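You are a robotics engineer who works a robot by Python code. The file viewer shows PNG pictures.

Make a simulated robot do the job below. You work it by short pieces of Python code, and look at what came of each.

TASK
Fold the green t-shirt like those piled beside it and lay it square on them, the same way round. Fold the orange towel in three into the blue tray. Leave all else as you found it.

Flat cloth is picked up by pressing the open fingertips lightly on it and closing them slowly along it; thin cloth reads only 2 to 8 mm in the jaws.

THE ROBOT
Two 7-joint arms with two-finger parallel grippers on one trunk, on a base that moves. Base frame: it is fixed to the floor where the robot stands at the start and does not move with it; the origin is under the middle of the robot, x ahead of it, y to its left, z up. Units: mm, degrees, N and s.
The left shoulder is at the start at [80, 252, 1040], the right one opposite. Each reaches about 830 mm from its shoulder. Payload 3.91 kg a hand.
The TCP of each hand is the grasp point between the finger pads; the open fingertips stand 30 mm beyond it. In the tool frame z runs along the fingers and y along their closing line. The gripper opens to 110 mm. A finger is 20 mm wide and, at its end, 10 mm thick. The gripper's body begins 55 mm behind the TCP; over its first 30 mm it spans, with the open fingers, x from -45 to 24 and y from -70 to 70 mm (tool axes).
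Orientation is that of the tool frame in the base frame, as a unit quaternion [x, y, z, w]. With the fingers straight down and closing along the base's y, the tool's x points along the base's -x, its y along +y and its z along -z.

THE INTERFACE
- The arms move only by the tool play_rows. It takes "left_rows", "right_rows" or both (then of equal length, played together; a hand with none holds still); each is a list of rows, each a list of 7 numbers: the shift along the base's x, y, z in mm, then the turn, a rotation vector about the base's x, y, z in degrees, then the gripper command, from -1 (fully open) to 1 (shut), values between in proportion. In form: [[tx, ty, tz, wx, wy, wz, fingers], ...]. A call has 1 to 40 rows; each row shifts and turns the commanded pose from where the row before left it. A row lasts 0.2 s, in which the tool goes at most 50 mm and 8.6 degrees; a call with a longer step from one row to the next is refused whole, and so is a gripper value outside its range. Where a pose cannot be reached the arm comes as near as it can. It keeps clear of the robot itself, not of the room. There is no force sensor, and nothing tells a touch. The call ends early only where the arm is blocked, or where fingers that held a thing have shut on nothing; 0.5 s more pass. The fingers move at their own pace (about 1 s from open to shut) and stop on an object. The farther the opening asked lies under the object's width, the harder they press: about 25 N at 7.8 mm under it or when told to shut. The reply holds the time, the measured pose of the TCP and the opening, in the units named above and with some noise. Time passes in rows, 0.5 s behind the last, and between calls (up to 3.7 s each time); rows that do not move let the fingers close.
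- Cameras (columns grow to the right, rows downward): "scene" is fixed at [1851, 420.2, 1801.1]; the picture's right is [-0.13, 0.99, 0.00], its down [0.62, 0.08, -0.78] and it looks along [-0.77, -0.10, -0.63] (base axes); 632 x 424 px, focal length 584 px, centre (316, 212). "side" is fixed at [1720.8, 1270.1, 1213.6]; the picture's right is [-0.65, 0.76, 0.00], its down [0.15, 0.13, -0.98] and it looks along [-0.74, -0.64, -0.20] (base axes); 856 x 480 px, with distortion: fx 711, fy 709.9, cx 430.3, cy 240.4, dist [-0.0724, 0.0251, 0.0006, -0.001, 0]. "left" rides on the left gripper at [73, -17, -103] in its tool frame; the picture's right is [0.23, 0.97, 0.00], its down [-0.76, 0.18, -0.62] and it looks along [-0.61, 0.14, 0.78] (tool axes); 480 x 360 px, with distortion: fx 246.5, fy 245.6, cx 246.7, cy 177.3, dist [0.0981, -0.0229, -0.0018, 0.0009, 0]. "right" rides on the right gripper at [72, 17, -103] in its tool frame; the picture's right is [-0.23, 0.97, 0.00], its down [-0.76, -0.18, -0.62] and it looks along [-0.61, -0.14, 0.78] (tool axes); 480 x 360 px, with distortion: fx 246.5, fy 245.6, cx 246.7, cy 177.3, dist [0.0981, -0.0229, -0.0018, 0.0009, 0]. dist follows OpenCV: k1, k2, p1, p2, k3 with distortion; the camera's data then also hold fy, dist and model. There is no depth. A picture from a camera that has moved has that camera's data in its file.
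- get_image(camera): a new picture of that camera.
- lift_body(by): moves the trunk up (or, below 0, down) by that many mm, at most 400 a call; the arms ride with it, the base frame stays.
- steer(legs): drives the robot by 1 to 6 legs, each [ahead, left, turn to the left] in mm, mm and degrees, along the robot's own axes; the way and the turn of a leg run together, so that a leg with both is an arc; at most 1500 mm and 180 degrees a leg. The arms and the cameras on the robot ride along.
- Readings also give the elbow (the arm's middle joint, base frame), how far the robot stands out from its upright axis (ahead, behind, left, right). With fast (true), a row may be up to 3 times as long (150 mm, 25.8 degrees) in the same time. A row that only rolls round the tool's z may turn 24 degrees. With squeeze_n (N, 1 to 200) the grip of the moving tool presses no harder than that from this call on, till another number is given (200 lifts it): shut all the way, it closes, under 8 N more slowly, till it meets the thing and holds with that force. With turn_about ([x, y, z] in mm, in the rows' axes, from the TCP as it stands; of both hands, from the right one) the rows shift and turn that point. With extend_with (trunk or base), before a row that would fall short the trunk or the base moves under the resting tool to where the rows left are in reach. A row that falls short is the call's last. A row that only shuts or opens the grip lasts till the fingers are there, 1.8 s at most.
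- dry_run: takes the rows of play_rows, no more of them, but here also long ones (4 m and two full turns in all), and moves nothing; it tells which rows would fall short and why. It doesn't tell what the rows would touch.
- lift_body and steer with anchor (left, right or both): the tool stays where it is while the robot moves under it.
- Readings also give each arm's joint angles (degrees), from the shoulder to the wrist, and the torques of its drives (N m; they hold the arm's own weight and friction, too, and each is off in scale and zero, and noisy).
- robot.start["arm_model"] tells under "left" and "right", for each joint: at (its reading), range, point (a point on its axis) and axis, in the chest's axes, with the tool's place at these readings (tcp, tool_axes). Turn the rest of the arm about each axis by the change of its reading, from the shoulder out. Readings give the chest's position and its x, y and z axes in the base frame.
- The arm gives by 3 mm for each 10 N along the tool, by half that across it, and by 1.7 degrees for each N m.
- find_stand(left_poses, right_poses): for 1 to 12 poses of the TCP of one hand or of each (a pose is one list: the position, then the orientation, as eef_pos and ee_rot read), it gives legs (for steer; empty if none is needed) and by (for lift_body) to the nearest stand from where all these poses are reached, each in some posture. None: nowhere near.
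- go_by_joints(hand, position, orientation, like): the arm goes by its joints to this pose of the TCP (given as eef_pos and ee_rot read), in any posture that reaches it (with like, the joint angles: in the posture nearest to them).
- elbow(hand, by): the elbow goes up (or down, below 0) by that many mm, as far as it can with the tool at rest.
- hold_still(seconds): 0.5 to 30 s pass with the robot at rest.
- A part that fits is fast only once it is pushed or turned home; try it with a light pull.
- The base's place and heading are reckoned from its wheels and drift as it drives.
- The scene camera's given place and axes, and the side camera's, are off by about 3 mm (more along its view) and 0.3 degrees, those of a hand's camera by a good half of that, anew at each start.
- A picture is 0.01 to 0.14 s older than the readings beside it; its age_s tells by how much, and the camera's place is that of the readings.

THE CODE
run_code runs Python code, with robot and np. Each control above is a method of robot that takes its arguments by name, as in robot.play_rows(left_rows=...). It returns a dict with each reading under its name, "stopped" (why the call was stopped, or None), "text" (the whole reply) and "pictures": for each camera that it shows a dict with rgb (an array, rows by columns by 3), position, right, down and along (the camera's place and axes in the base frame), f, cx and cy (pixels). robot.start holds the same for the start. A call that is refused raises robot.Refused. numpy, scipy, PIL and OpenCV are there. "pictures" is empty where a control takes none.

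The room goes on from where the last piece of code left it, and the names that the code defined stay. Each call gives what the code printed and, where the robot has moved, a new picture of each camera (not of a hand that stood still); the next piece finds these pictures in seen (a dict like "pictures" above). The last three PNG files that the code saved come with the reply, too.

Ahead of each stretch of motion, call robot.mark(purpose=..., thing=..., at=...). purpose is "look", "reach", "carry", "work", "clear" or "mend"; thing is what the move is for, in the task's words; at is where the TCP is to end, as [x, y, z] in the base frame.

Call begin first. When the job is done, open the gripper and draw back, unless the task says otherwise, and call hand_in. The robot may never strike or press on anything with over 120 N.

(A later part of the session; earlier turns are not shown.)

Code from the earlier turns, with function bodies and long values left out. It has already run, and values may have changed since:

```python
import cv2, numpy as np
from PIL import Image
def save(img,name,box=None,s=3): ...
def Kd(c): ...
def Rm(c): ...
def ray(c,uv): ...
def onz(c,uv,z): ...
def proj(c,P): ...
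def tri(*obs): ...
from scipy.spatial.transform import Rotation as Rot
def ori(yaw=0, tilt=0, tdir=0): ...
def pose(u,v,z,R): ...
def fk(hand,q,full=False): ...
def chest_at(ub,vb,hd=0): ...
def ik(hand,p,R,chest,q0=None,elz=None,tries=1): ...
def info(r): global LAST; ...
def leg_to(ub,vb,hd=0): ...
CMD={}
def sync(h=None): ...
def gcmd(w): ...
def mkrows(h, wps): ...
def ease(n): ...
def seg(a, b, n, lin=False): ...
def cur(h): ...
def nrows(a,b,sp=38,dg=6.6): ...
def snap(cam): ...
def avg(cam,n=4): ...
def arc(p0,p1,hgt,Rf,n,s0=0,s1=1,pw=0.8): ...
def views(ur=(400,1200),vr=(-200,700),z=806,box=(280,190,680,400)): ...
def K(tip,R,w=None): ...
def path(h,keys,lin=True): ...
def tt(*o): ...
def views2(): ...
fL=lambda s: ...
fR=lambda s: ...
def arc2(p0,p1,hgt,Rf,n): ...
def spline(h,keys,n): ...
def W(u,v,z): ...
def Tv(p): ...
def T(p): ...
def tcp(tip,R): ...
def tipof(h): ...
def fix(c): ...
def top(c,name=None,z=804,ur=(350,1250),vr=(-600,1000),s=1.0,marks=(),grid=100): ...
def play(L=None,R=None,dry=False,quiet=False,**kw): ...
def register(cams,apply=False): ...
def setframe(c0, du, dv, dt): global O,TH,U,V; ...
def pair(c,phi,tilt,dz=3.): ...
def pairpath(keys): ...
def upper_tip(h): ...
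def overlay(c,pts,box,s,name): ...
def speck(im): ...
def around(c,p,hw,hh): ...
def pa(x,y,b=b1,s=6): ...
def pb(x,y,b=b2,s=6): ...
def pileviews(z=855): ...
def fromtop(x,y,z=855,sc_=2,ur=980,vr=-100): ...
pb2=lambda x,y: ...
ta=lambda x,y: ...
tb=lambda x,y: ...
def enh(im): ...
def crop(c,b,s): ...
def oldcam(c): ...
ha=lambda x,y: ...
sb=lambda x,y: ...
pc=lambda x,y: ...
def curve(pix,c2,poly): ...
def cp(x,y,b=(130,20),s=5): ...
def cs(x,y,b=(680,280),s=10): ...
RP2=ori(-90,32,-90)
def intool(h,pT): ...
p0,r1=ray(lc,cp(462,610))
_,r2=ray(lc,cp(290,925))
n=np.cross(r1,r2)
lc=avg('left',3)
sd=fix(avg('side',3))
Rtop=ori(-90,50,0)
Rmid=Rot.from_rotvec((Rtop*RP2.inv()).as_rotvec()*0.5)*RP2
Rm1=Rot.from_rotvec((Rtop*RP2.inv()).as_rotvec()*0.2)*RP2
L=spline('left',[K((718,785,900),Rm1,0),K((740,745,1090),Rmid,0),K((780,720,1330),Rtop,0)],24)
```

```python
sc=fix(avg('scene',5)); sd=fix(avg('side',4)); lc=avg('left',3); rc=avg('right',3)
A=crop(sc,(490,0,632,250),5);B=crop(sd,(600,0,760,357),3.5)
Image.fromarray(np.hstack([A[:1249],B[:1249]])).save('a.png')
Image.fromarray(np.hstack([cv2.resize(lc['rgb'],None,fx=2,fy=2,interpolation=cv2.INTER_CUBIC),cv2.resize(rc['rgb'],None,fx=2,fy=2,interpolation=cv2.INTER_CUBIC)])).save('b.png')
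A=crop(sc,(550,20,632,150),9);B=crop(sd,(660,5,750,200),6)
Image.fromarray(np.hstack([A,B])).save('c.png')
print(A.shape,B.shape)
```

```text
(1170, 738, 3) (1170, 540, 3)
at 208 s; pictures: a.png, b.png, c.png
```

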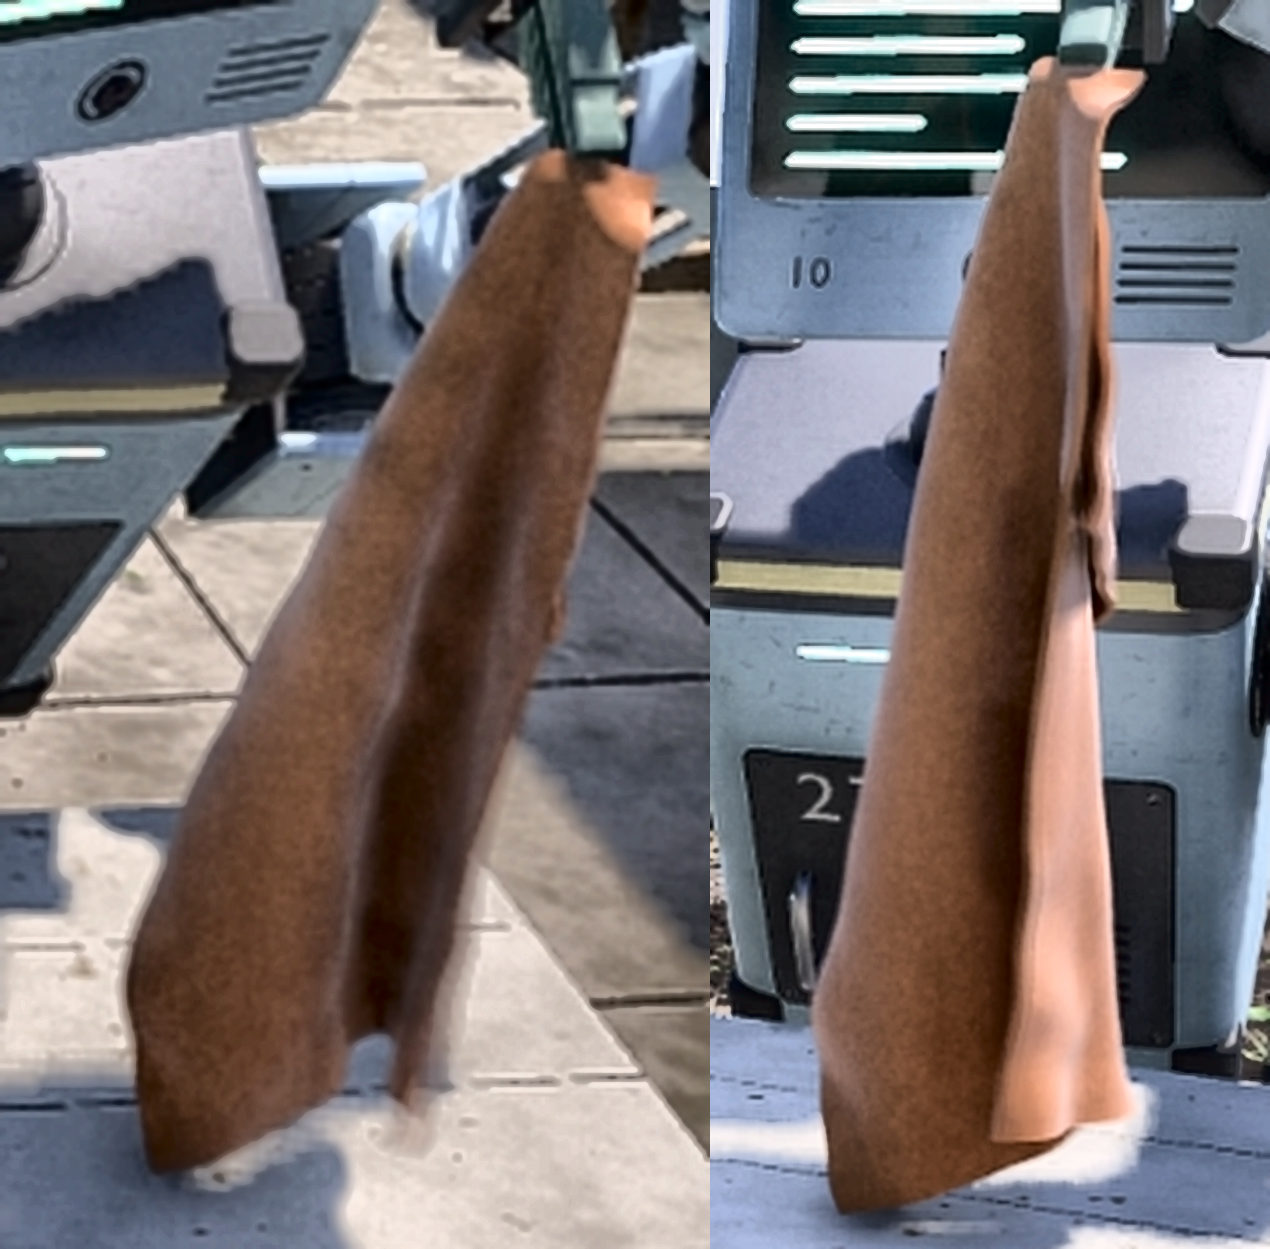

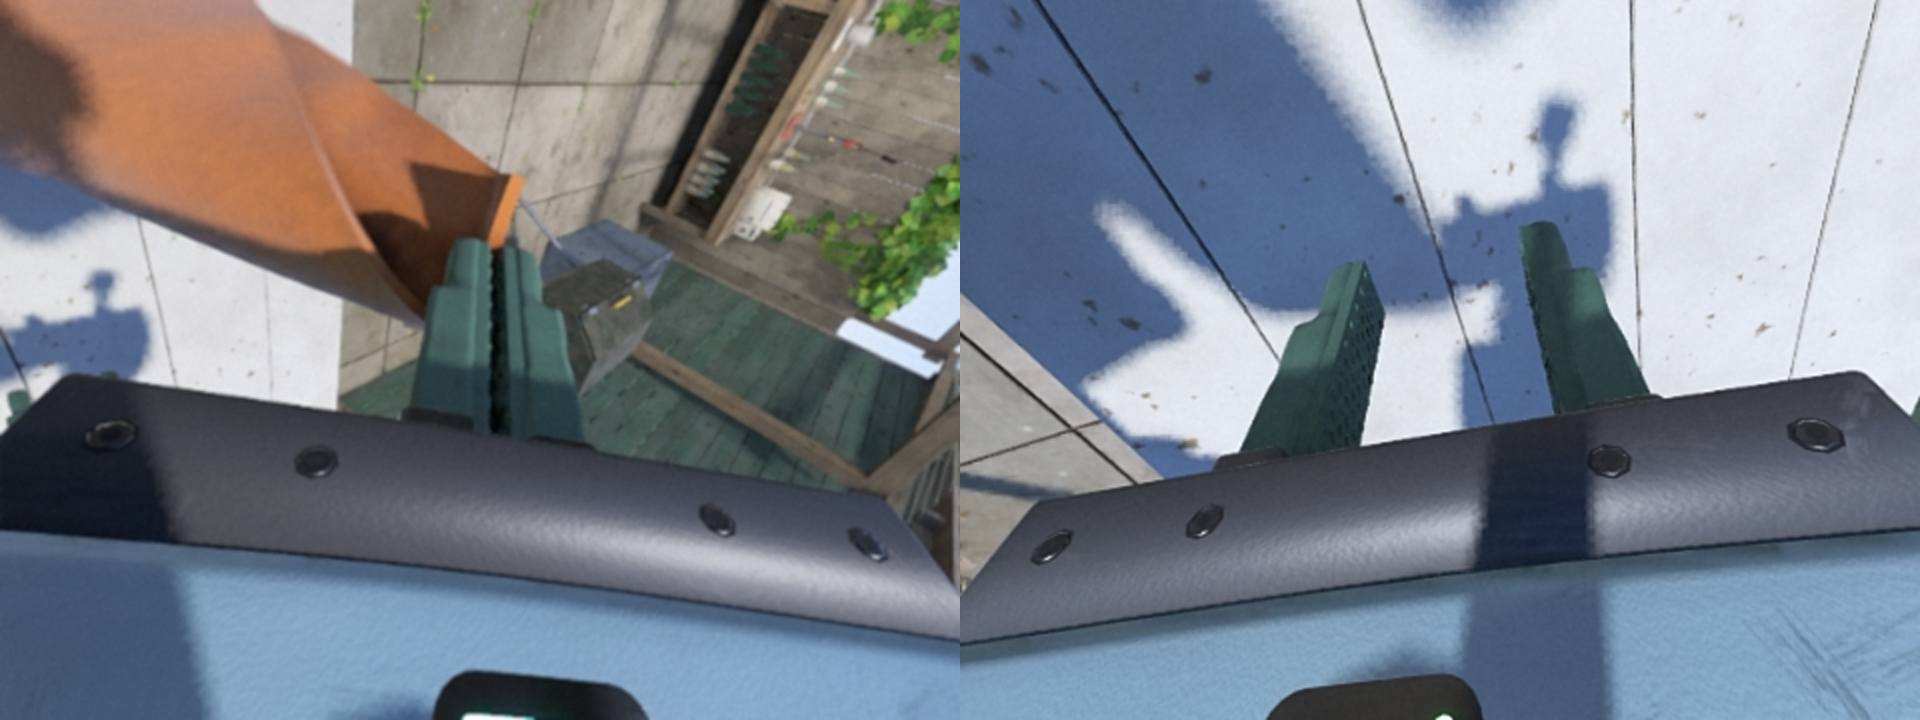

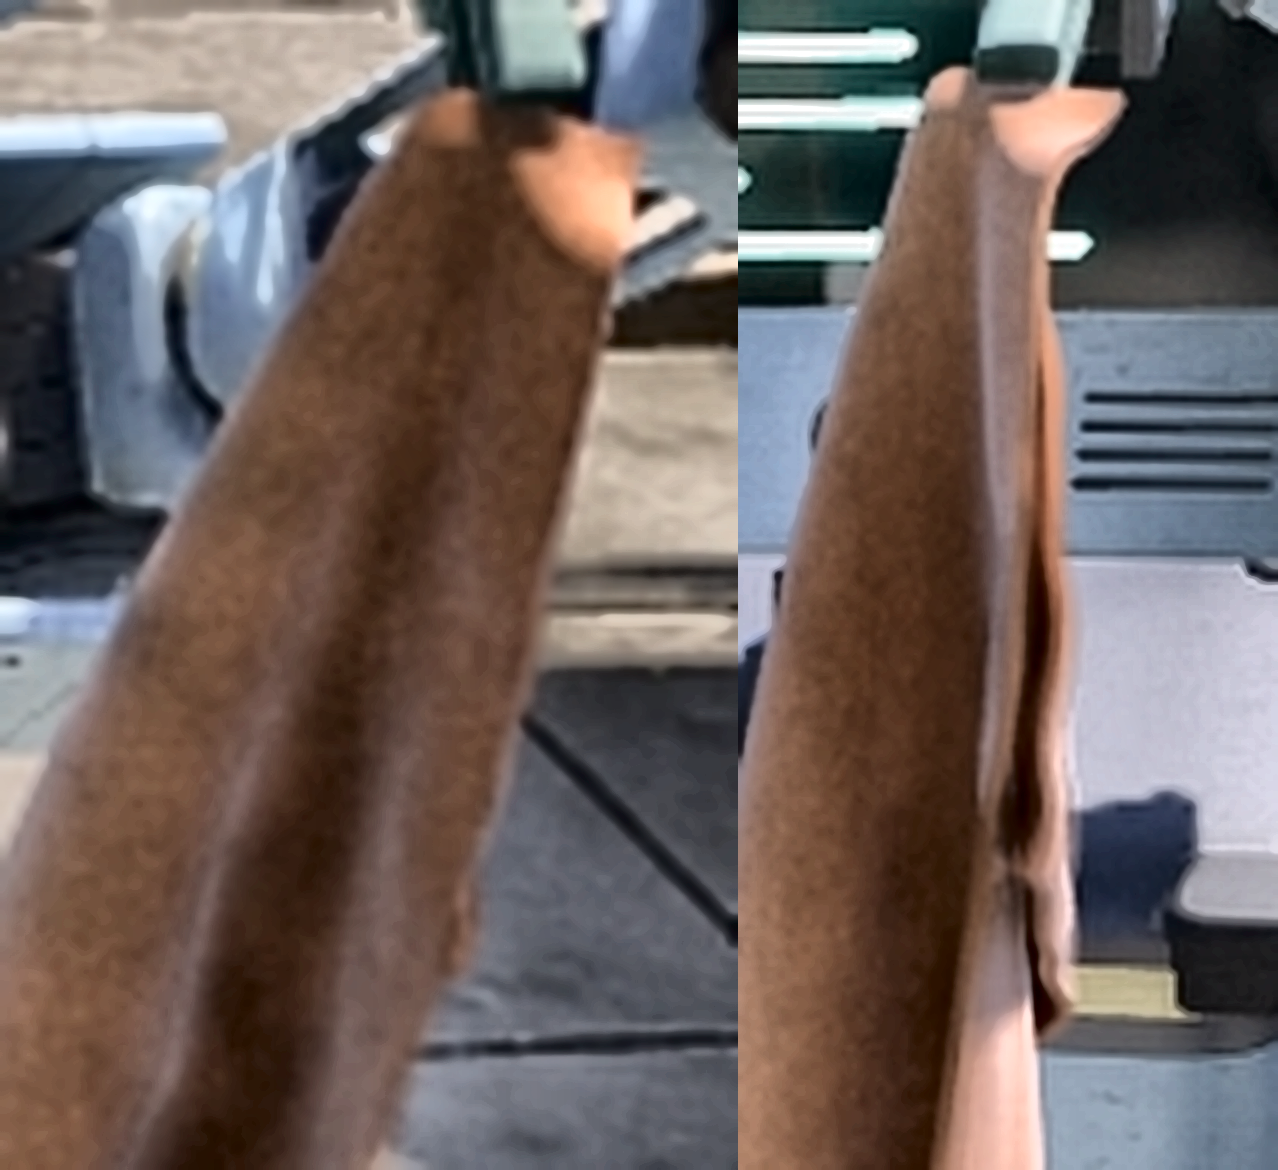

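```python
for i in range(4):
    a=snap('side');b=snap('scene')
sc=fix(avg('scene',4)); sd=fix(avg('side',3)); lc=avg('left',2)
A=crop(sc,(490,0,632,250),5);B=crop(sd,(600,0,760,357),3.5)
Image.fromarray(np.hstack([A[:1249],B[:1249]])).save('a.png')
Image.fromarray(cv2.resize(lc['rgb'],None,fx=2.5,fy=2.5,interpolation=cv2.INTER_CUBIC)).save('b.png')
A=crop(sc,(550,20,632,150),9);B=crop(sd,(660,5,750,200),6)
Image.fromarray(np.hstack([A,B])).save('c.png')
```

```text
at 212 s; pictures: a.png, b.png, c.png
```

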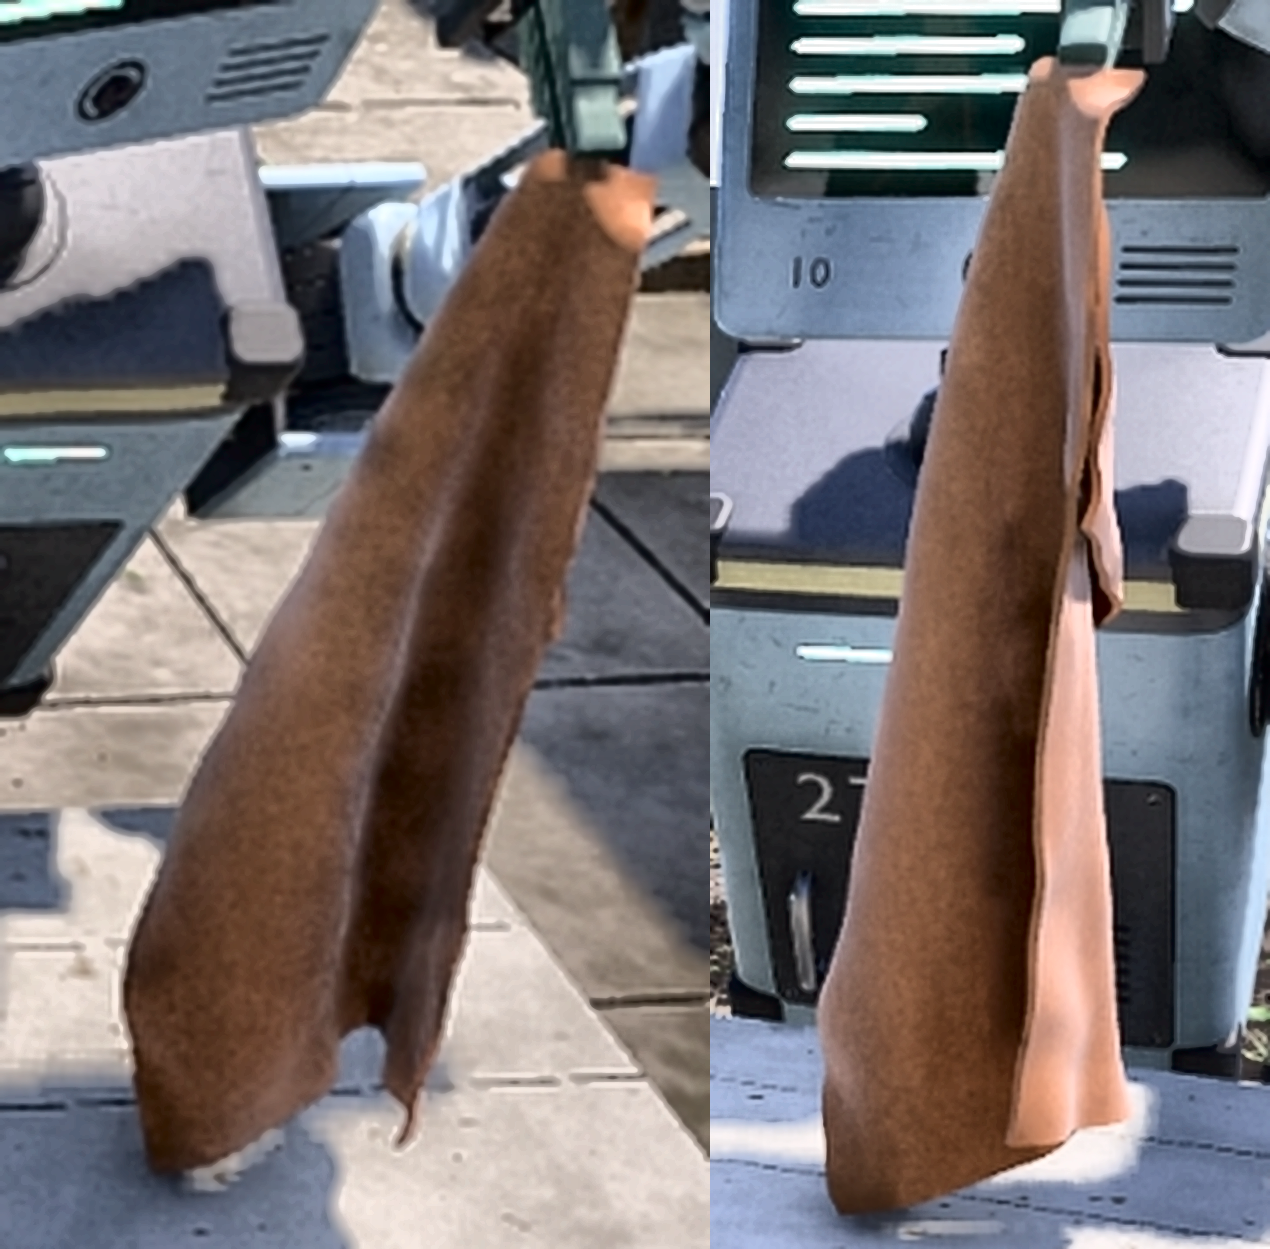

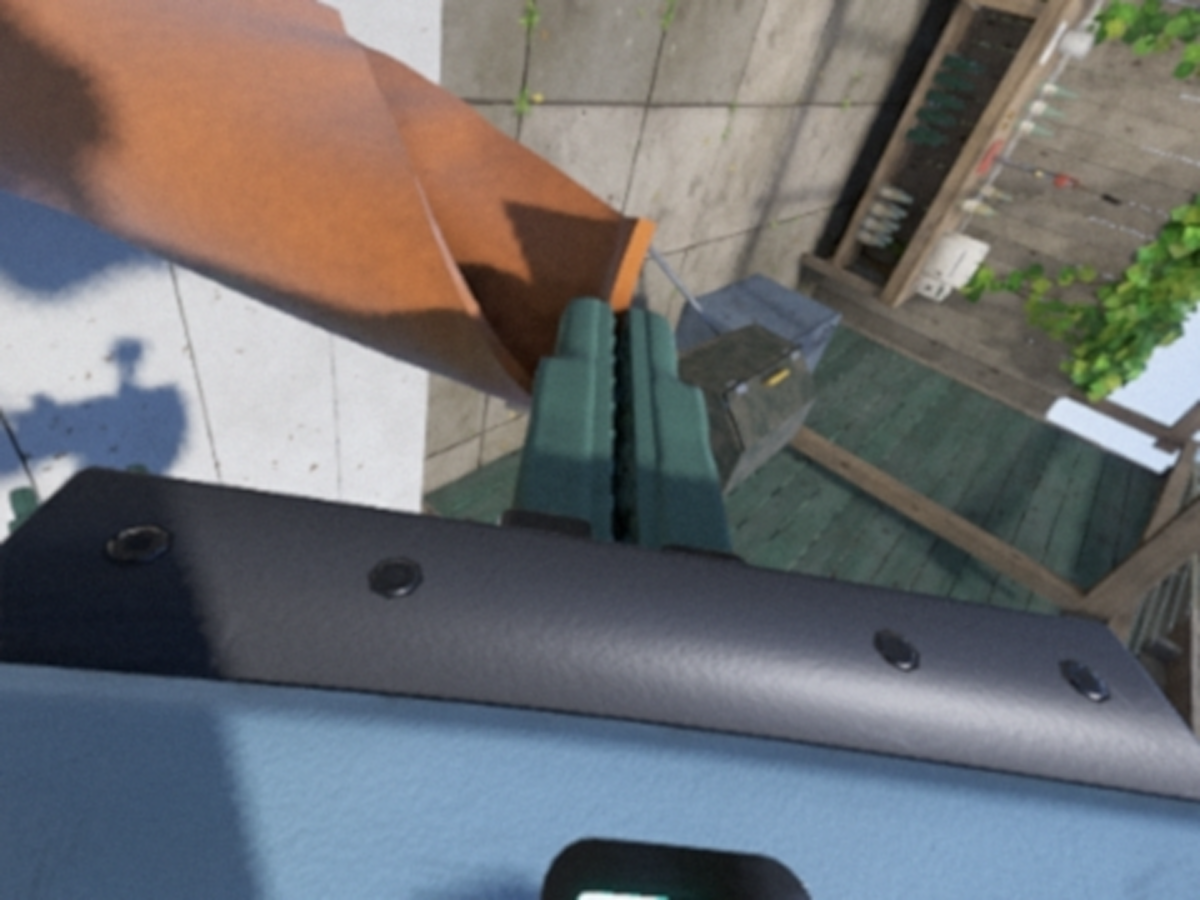

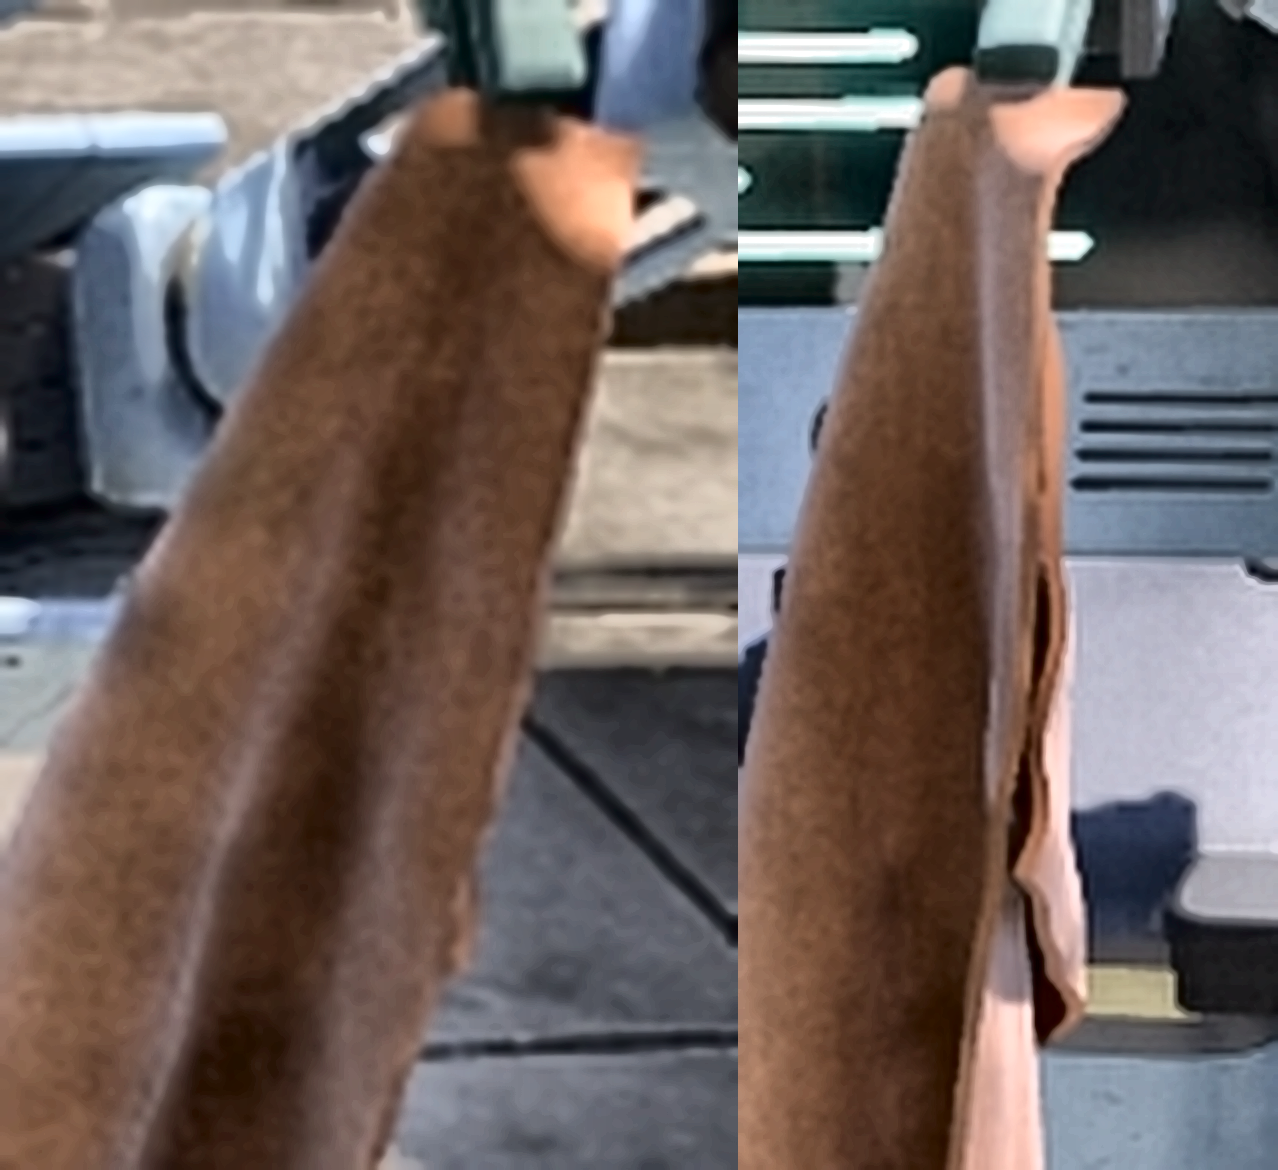

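```python
def a_sc(x,y): return (490+x/5-.5,y/5-.5)
def a_sd(x,y): return (600+(x-710)/3.5-.5,y/3.5-.5)
def c_sc(x,y): return (550+x/9-.5,20+y/9-.5)
def c_sd(x,y): return (660+(x-738)/6-.5,5+y/6-.5)
Pp=tt((sc,c_sc(645,145)),(sd,c_sd(1127,92)));print('P',Pp)
D=tt((sc,a_sc(155,1172)),(sd,a_sd(840,1212)));print('D',D)
E=tt((sc,a_sc(400,1148)),(sd,a_sd(1008,1145)));print('E',E)
print('S',tt((sc,a_sc(125,990)),(sd,a_sd(820,1015))))
print('F',tt((sc,a_sc(360,1025)),(sd,a_sd(1130,1115))))
print('C?',tt((sc,c_sc(470,880)),(sd,c_sd(1018,878))))
print('C2?',tt((sc,c_sc(468,960)),(sd,c_sd(1085,1000))))
print('C3?',tt((lc,(340/2.5,12/2.5)),(sd,c_sd(1018,878))))
print('C4?',tt((lc,(340/2.5,12/2.5)),(sd,c_sd(1085,1000))))
g=np.array([780,720,1330]);print(np.linalg.norm(D[0]-g),np.linalg.norm(E[0]-g),np.linalg.norm(E[0]-Pp[0]))
```

```text
P (array([ 780.1,  751.2, 1330.3]), [[0.0, -0.0], [0.1, -0.0]])
D (array([792.3, 651.6, 806.6]), [[-0.1, 0.1], [0.2, -0.2]])
E (array([858. , 735.7, 872.7]), [[-0.1, 0.2], [0.4, -0.3]])
S (array([752.4, 629.2, 893.7]), [[-0.7, 1.0], [1.2, -1.3]])
F (array([738.6, 771.9, 856.2]), [[0.5, -0.6], [-0.7, 0.8]])
C? (array([ 808. ,  747. , 1145.2]), [[-3.5, 3.9], [4.7, -5.9]])
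C2? (array([ 794.1,  763.5, 1113.8]), [[-3.3, 3.7], [4.6, -5.6]])
C3? (array([ 832.7,  743.7, 1137.9]), [[-0.1, -0.4], [-0.2, -0.1]])
C4? (array([ 845.7,  751.2, 1112.6]), [[-3.6, -15.7], [-8.4, -2.3]])
527.9937594328176 464.1699904129951 464.4420523596027
at 212 s; pictures: none, as the robot has not moved
```

```python
print({h:[j['range'] for j in robot.start['arm_model'][h]['joints']] if 'joints' in robot.start['arm_model'][h] else robot.start['arm_model'][h] for h in ('left',)})
RL=ori(-155,82,25); RR=ori(-155,85,25)
print(Tv(RL.apply([1,0,0])).round(2),Tv(RL.apply([0,0,1])).round(2))
L=path('left',[(K((950,700,1355),RL,0),26)],False)
R=path('right',[(K((810,630,1110),RR,50),26)],False)
play(L=L,R=R,dry=True)
```

```text
{'left': {'at': [57.53, 112.35, -1.54, 132.48, 121.48, -92.8, 38.51], 'range': [[-66.0, 170.0], [-23.0, 147.0], [-147.0, 147.0], [2.0, 144.0], [-164.0, 164.0], [-115.0, 115.0], [-172.0, 172.0]], 'point': [[20.0, 182.0, 0.0], [20.0, 252.0, 0.0], [-12.0, 344.3, 20.4], [-70.0, 560.1, 92.8], [-4.1, 520.1, 160.8], [127.1, 391.2, 259.9], [157.2, 390.9, 213.9]], 'axis': [[0.0, -1.0, 0.0], [0.5369, 0.0, 0.8436], [0.3208, -0.9249, -0.2042], [0.7656, 0.3801, -0.519], [-0.6279, 0.617, -0.4743], [-0.5191, -0.7861, -0.3355], [-0.5485, 0.0054, 0.8361]], 'slides': [False, False, False, False, False, False, False], 'tcp': [231.3, 390.2, 101.0], 'tool_axes': [[-0.8361, -0.0059, -0.5485], [-0.0019, 1.0, -0.0078], [0.5485, -0.0054, -0.8361]]}}
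[0.13 0.06 0.99] [ 0.9   0.42 -0.14]
dry: every row is in reach {'left_rows': (8.1, 4.2, 26), 'right_rows': (10.6, 4.7, 26)}
at 212 s; pictures: scene, side
```

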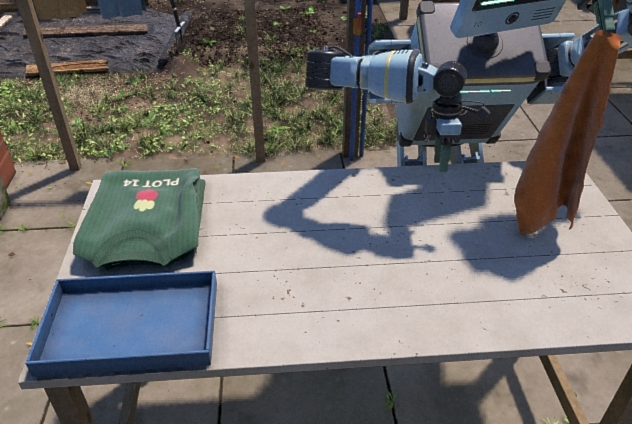

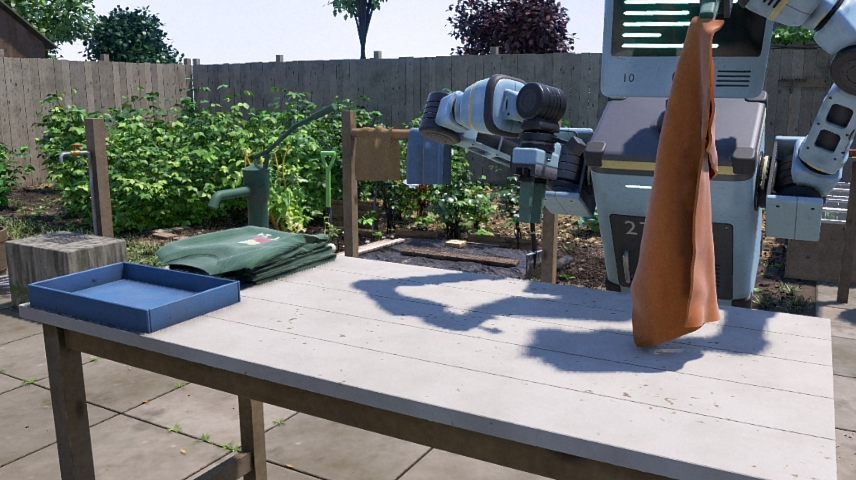

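```python
L=path('left',[(K((950,700,1355),RL,0),20)],False)
R=path('right',[(K((810,630,1110),RR,50),20)],False)
robot.mark(purpose='reach',thing='second corner of the orange towel',at=tcp((810,630,1110),RR).tolist())
play(L=L,R=R)
```

```text
stopped: None | base u,v,hd [251.2 618.7] -1.2 | chest [ 310.  617. 1055.] t 216.7
  left [ 923.7  687.2 1358.3] w 2.5 q [159, 0, -84, 52, 36, -90, -116] elb [599.0, 834.0, 1242.0] tq [17.69, 4.69, 4.58, -1.88, -1.2, 0.76, 0.11]
  right [ 782.1  617.4 1112.6] w 49.8 q [135, 28, -85, 125, -160, 72, 86] elb [620.0, 230.0, 1110.0] tq [16.34, -0.3, 7.19, -1.64, -1.41, -0.17, 0.18]
  err left [ 0.6 -0.2 -0.9] 0.3 w 2.5
  err right [-0.8  0.  -0. ] 0.3 w 49.8
at 217 s; pictures: scene, right, left, side
```

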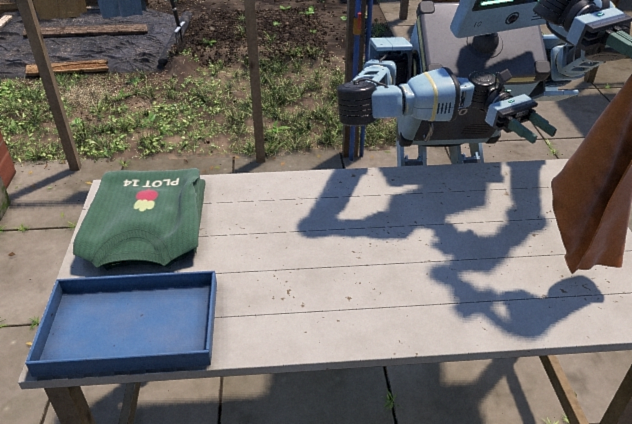

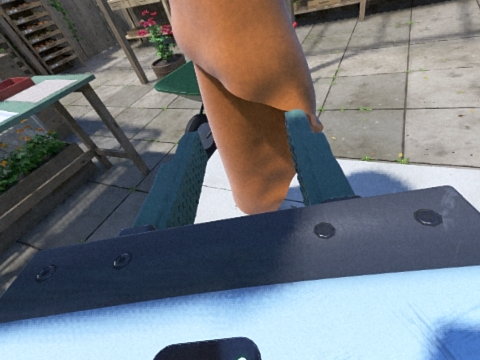

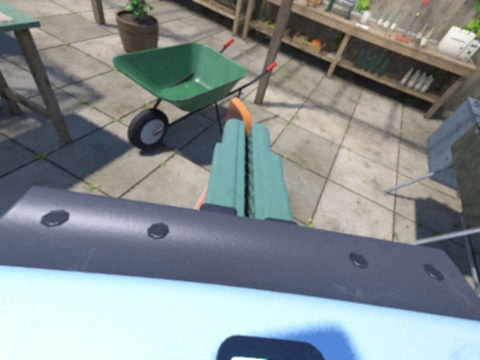

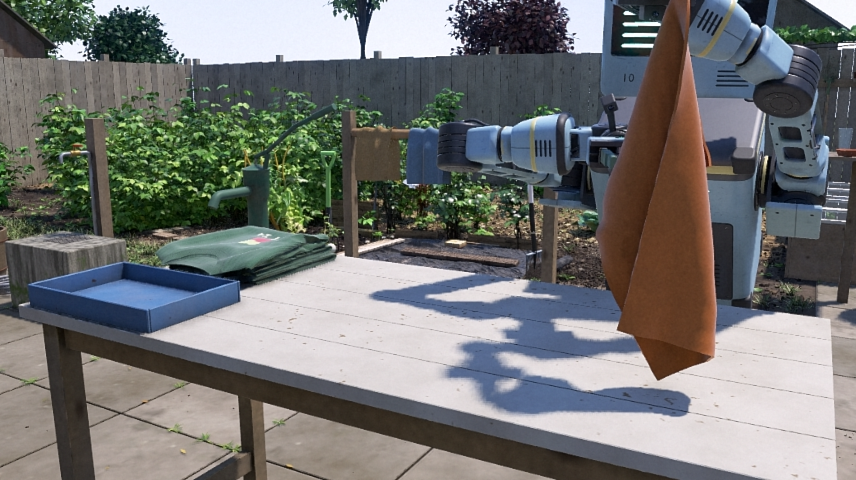

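```python
sc=fix(avg('scene',3)); sd=fix(avg('side',3)); rc=avg('right',3); lc=avg('left',2)
A=crop(sc,(460,0,632,300),4);B=crop(sd,(560,0,760,400),3)
Image.fromarray(np.hstack([A,B])).save('a.png')
Image.fromarray(cv2.resize(rc['rgb'],None,fx=3,fy=3,interpolation=cv2.INTER_CUBIC)).save('b.png')
```

```text
at 220 s; pictures: a.png, b.png
```

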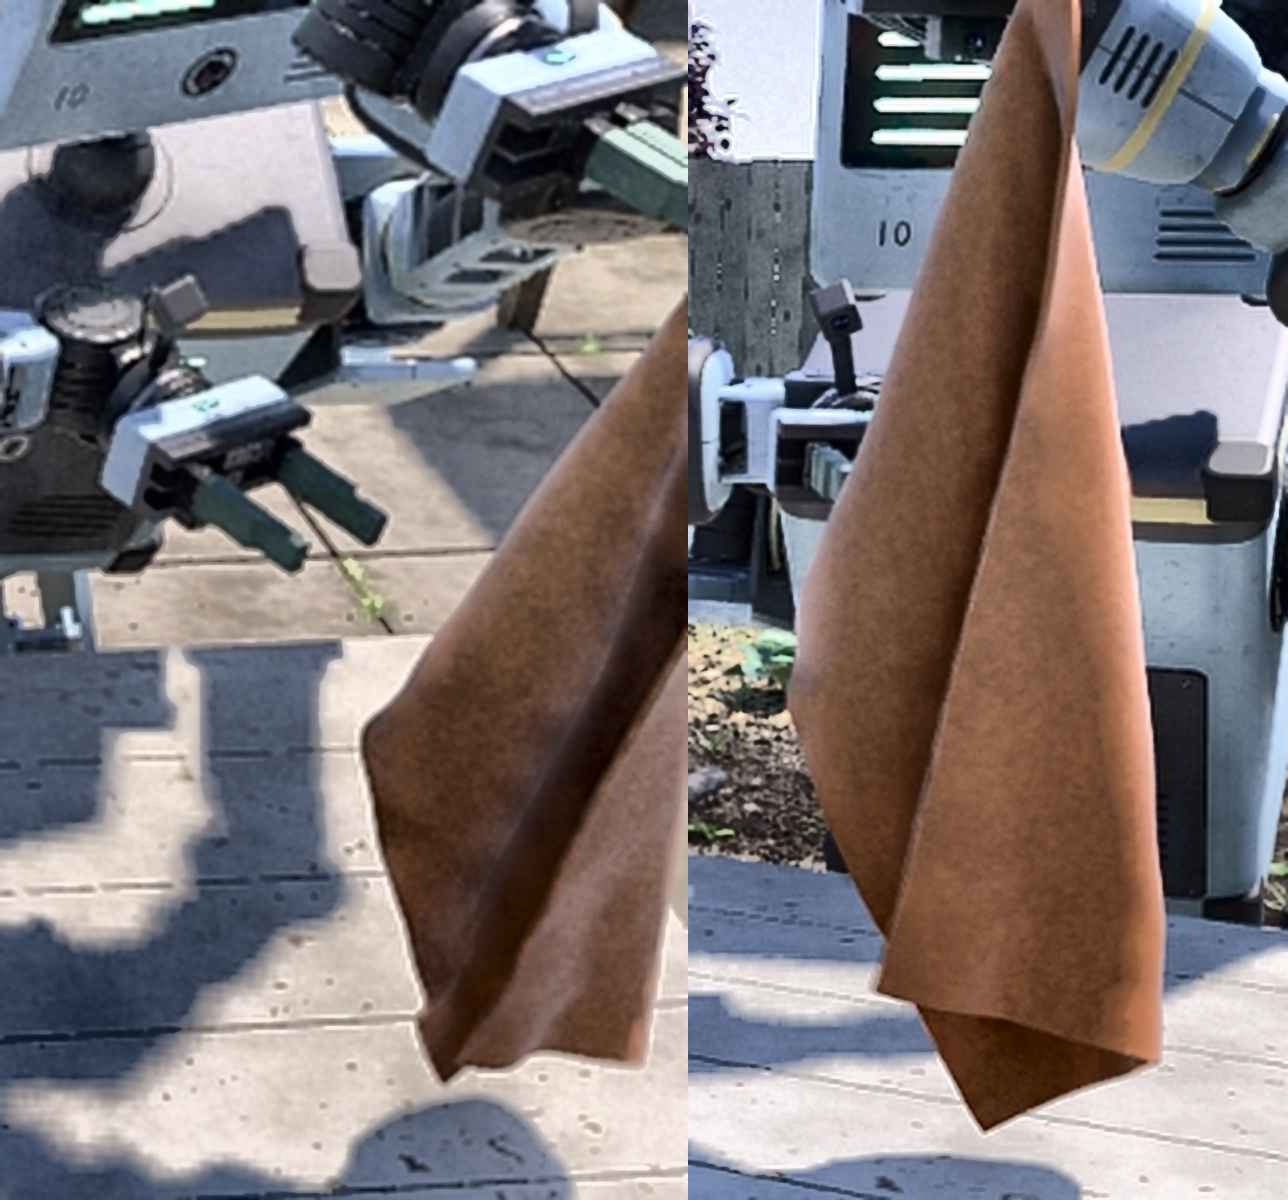

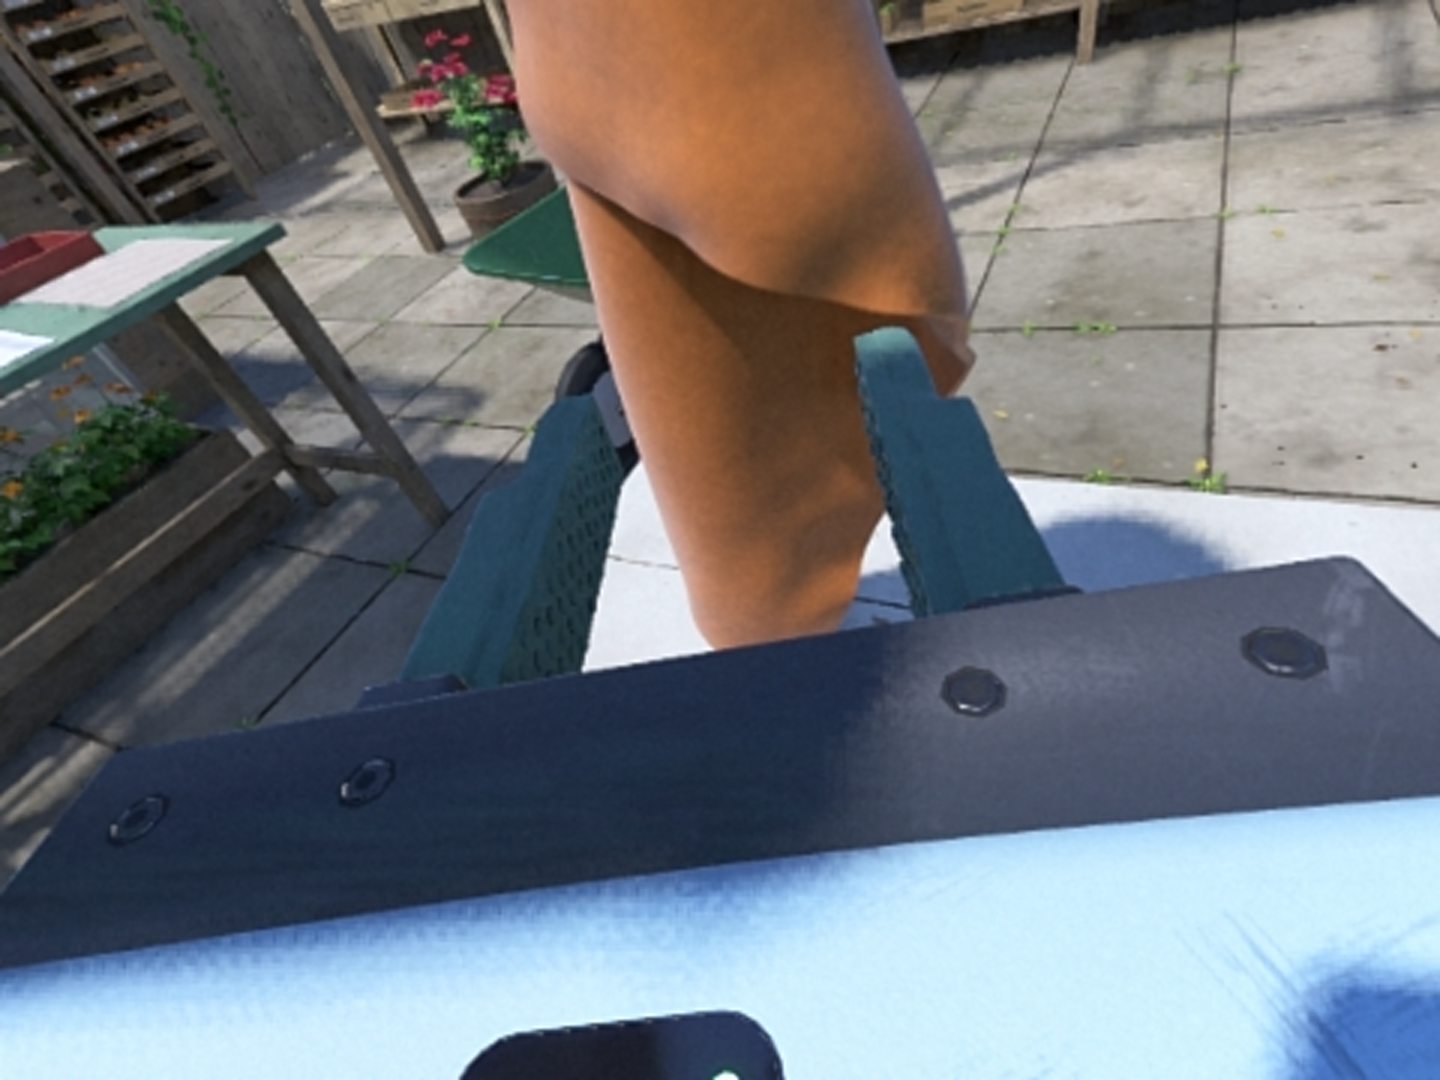

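```python
sc=fix(avg('scene',2)); sd=fix(avg('side',2))
A=crop(sc,(520,150,632,290),8);B=crop(sd,(580,200,740,400),5.6)
Image.fromarray(np.hstack([A[:1120],B[:1120]])).save('a.png');print(A.shape,B.shape)
def a_sc(x,y): return (460+x/4-.5,y/4-.5)
def a_sd(x,y): return (560+(x-688)/3-.5,y/3-.5)
for nm,a,b in [('E',(445,1082),(877,992)),('E2',(418,1020),(877,992)),('D',(418,1020),(985,1133)),('D2',(445,1082),(985,1133)),('F',(645,1062),(1162,1060)),('S',(362,738),(790,700))]:
    print(nm,tt((sc,a_sc(*a)),(sd,a_sd(*b))))
```

```text
(1120, 896, 3) (1120, 896, 3)
E (array([1010. ,  670.9,  896.2]), [[1.9, -2.7], [-3.5, 3.8]])
E2 (array([967.9, 668.2, 891.6]), [[-0.9, 1.4], [1.8, -2.0]])
D (array([896. , 716. , 810.6]), [[-2.8, 4.4], [5.6, -6.5]])
D2 (array([943.7, 717. , 818.3]), [[-0.1, 0.2], [0.4, -0.4]])
F (array([994.5, 796.4, 882.5]), [[1.1, -1.3], [-1.9, 2.1]])
S (array([ 908. ,  613.1, 1031.6]), [[-5.5, 8.0], [8.8, -11.0]])
at 223 s; pictures: a.png
```

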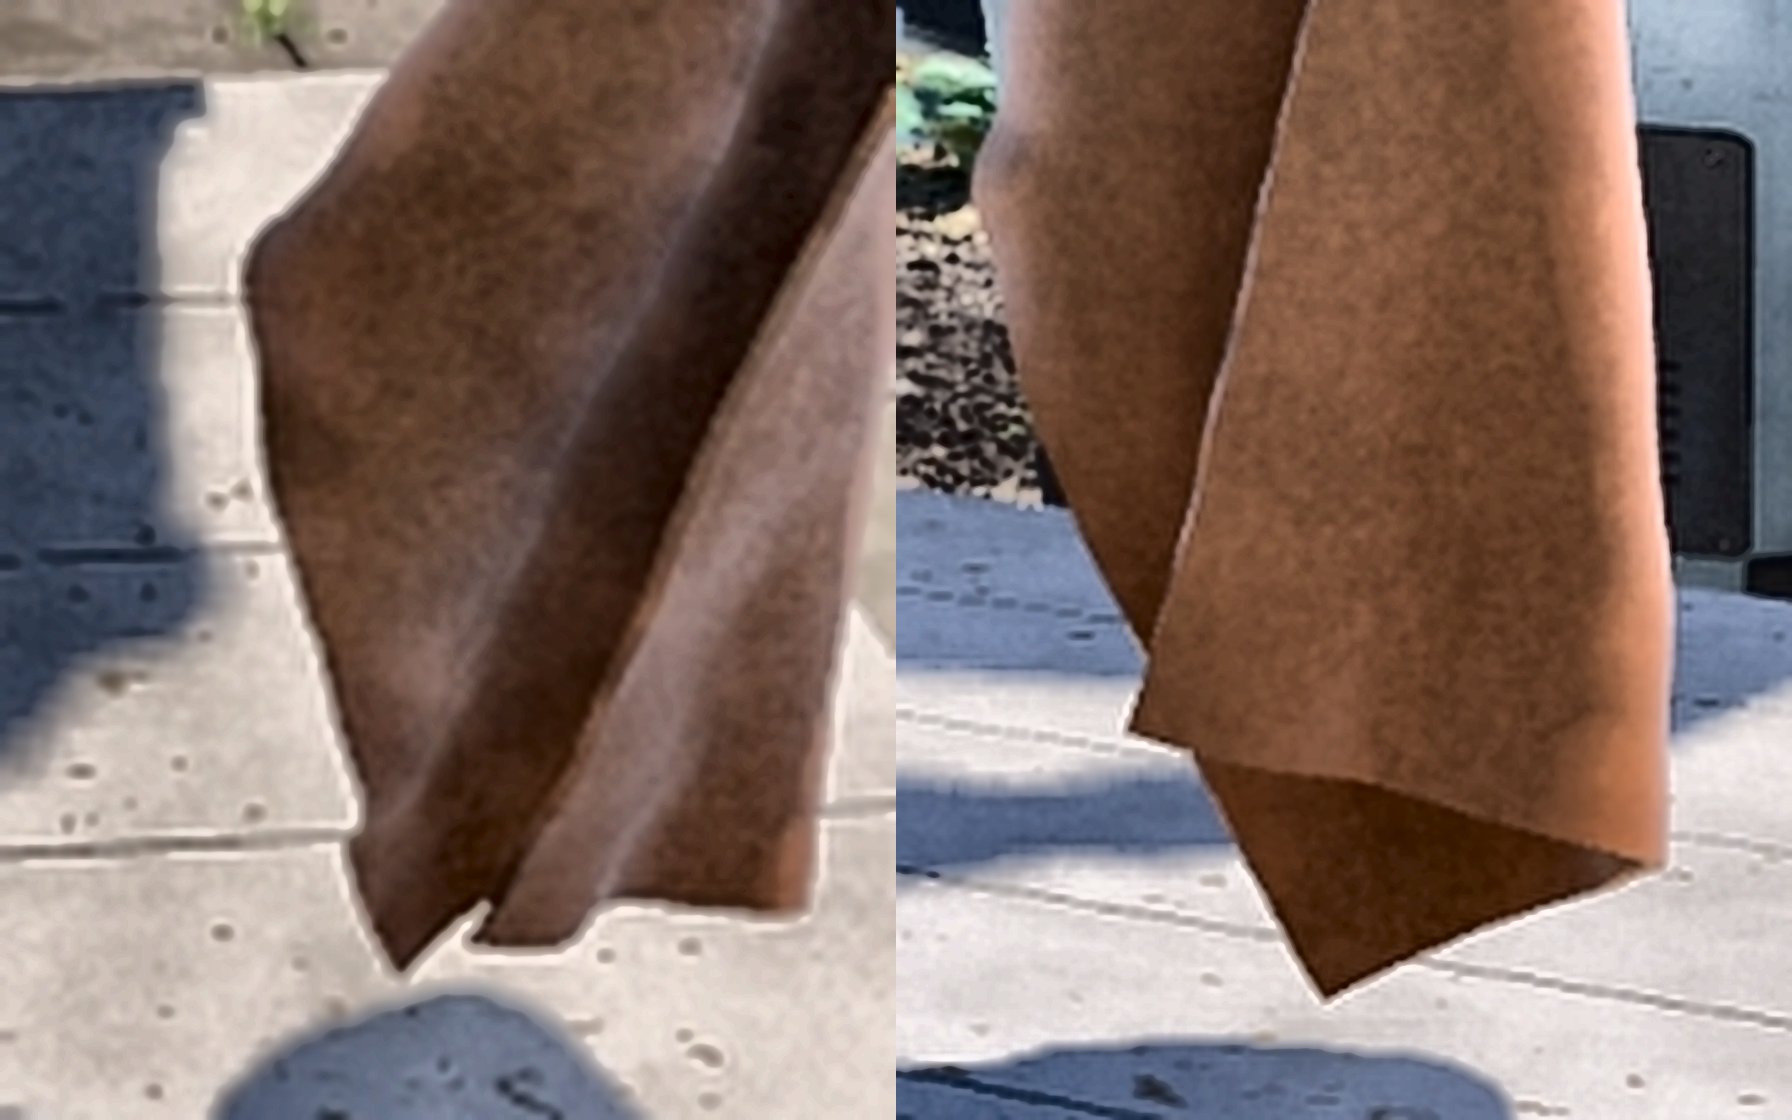

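```python
def a_sc(x,y): return (520+x/8-.5,150+y/8-.5)
def a_sd(x,y): return (580+(x-896)/5.6-.5,200+y/5.6-.5)
print('E',tt((sc,a_sc(470,938)),(sd,a_sd(1128,732))),'D',tt((sc,a_sc(400,972)),(sd,a_sd(1325,1000))))
RE=ori(-180+68,88,68)
R=spline('right',[K((880,540,1010),ori(-180+48,87,48),58),K((975,600,918),RE,62)],16)
if play(R=R,dry=True):
    play(R=R+[K((1008,690,916),RE,62)],dry=True)
    robot.mark(purpose='reach',thing='second corner of the orange towel',at=tcp((975,600,918),RE).tolist())
    play(R=R)
    sc=fix(avg('scene',2)); sd=fix(avg('side',2)); rc=avg('right',2)
    A=crop(sc,(500,150,632,290),8);B=crop(sd,(540,200,740,400),5.6)
    Image.fromarray(np.hstack([A[:1120],B[:1120]])).save('a.png');print(A.shape,B.shape)
    save(rc['rgb'],'b.png',None,3)
```

```text
E (array([1019.8,  676.1,  906. ]), [[-0.2, 0.3], [0.4, -0.5]]) D (array([945. , 713.9, 816.7]), [[-0.1, 0.2], [0.3, -0.3]])
dry: every row is in reach {'right_rows': (23.3, 3.6, 16)}
dry: every row is in reach {'right_rows': (95.9, 3.6, 17)}
stopped: None | base u,v,hd [251.2 618.7] -1.2 | chest [ 310.  617. 1055.] t 226.7
  left [ 923.3  687.1 1358.7] w 2.5 q [159, 0, -84, 52, 36, -90, -115] elb [599.0, 834.0, 1243.0] tq [17.69, 4.6, 4.55, -2.16, -1.28, 0.69, 0.1]
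  right [964.  572.5 919. ] w 61.9 q [123, 22, -114, 60, -142, -38, 57] elb [638.0, 258.0, 1030.0] tq [22.85, -0.67, 6.82, -1.63, 0.78, -0.49, 0.13]
  err right [ 0.3  0.3 -0. ] 0.1 w 61.9
(1120, 1056, 3) (1120, 1120, 3)
at 227 s; pictures: scene, right, side, b.png
```

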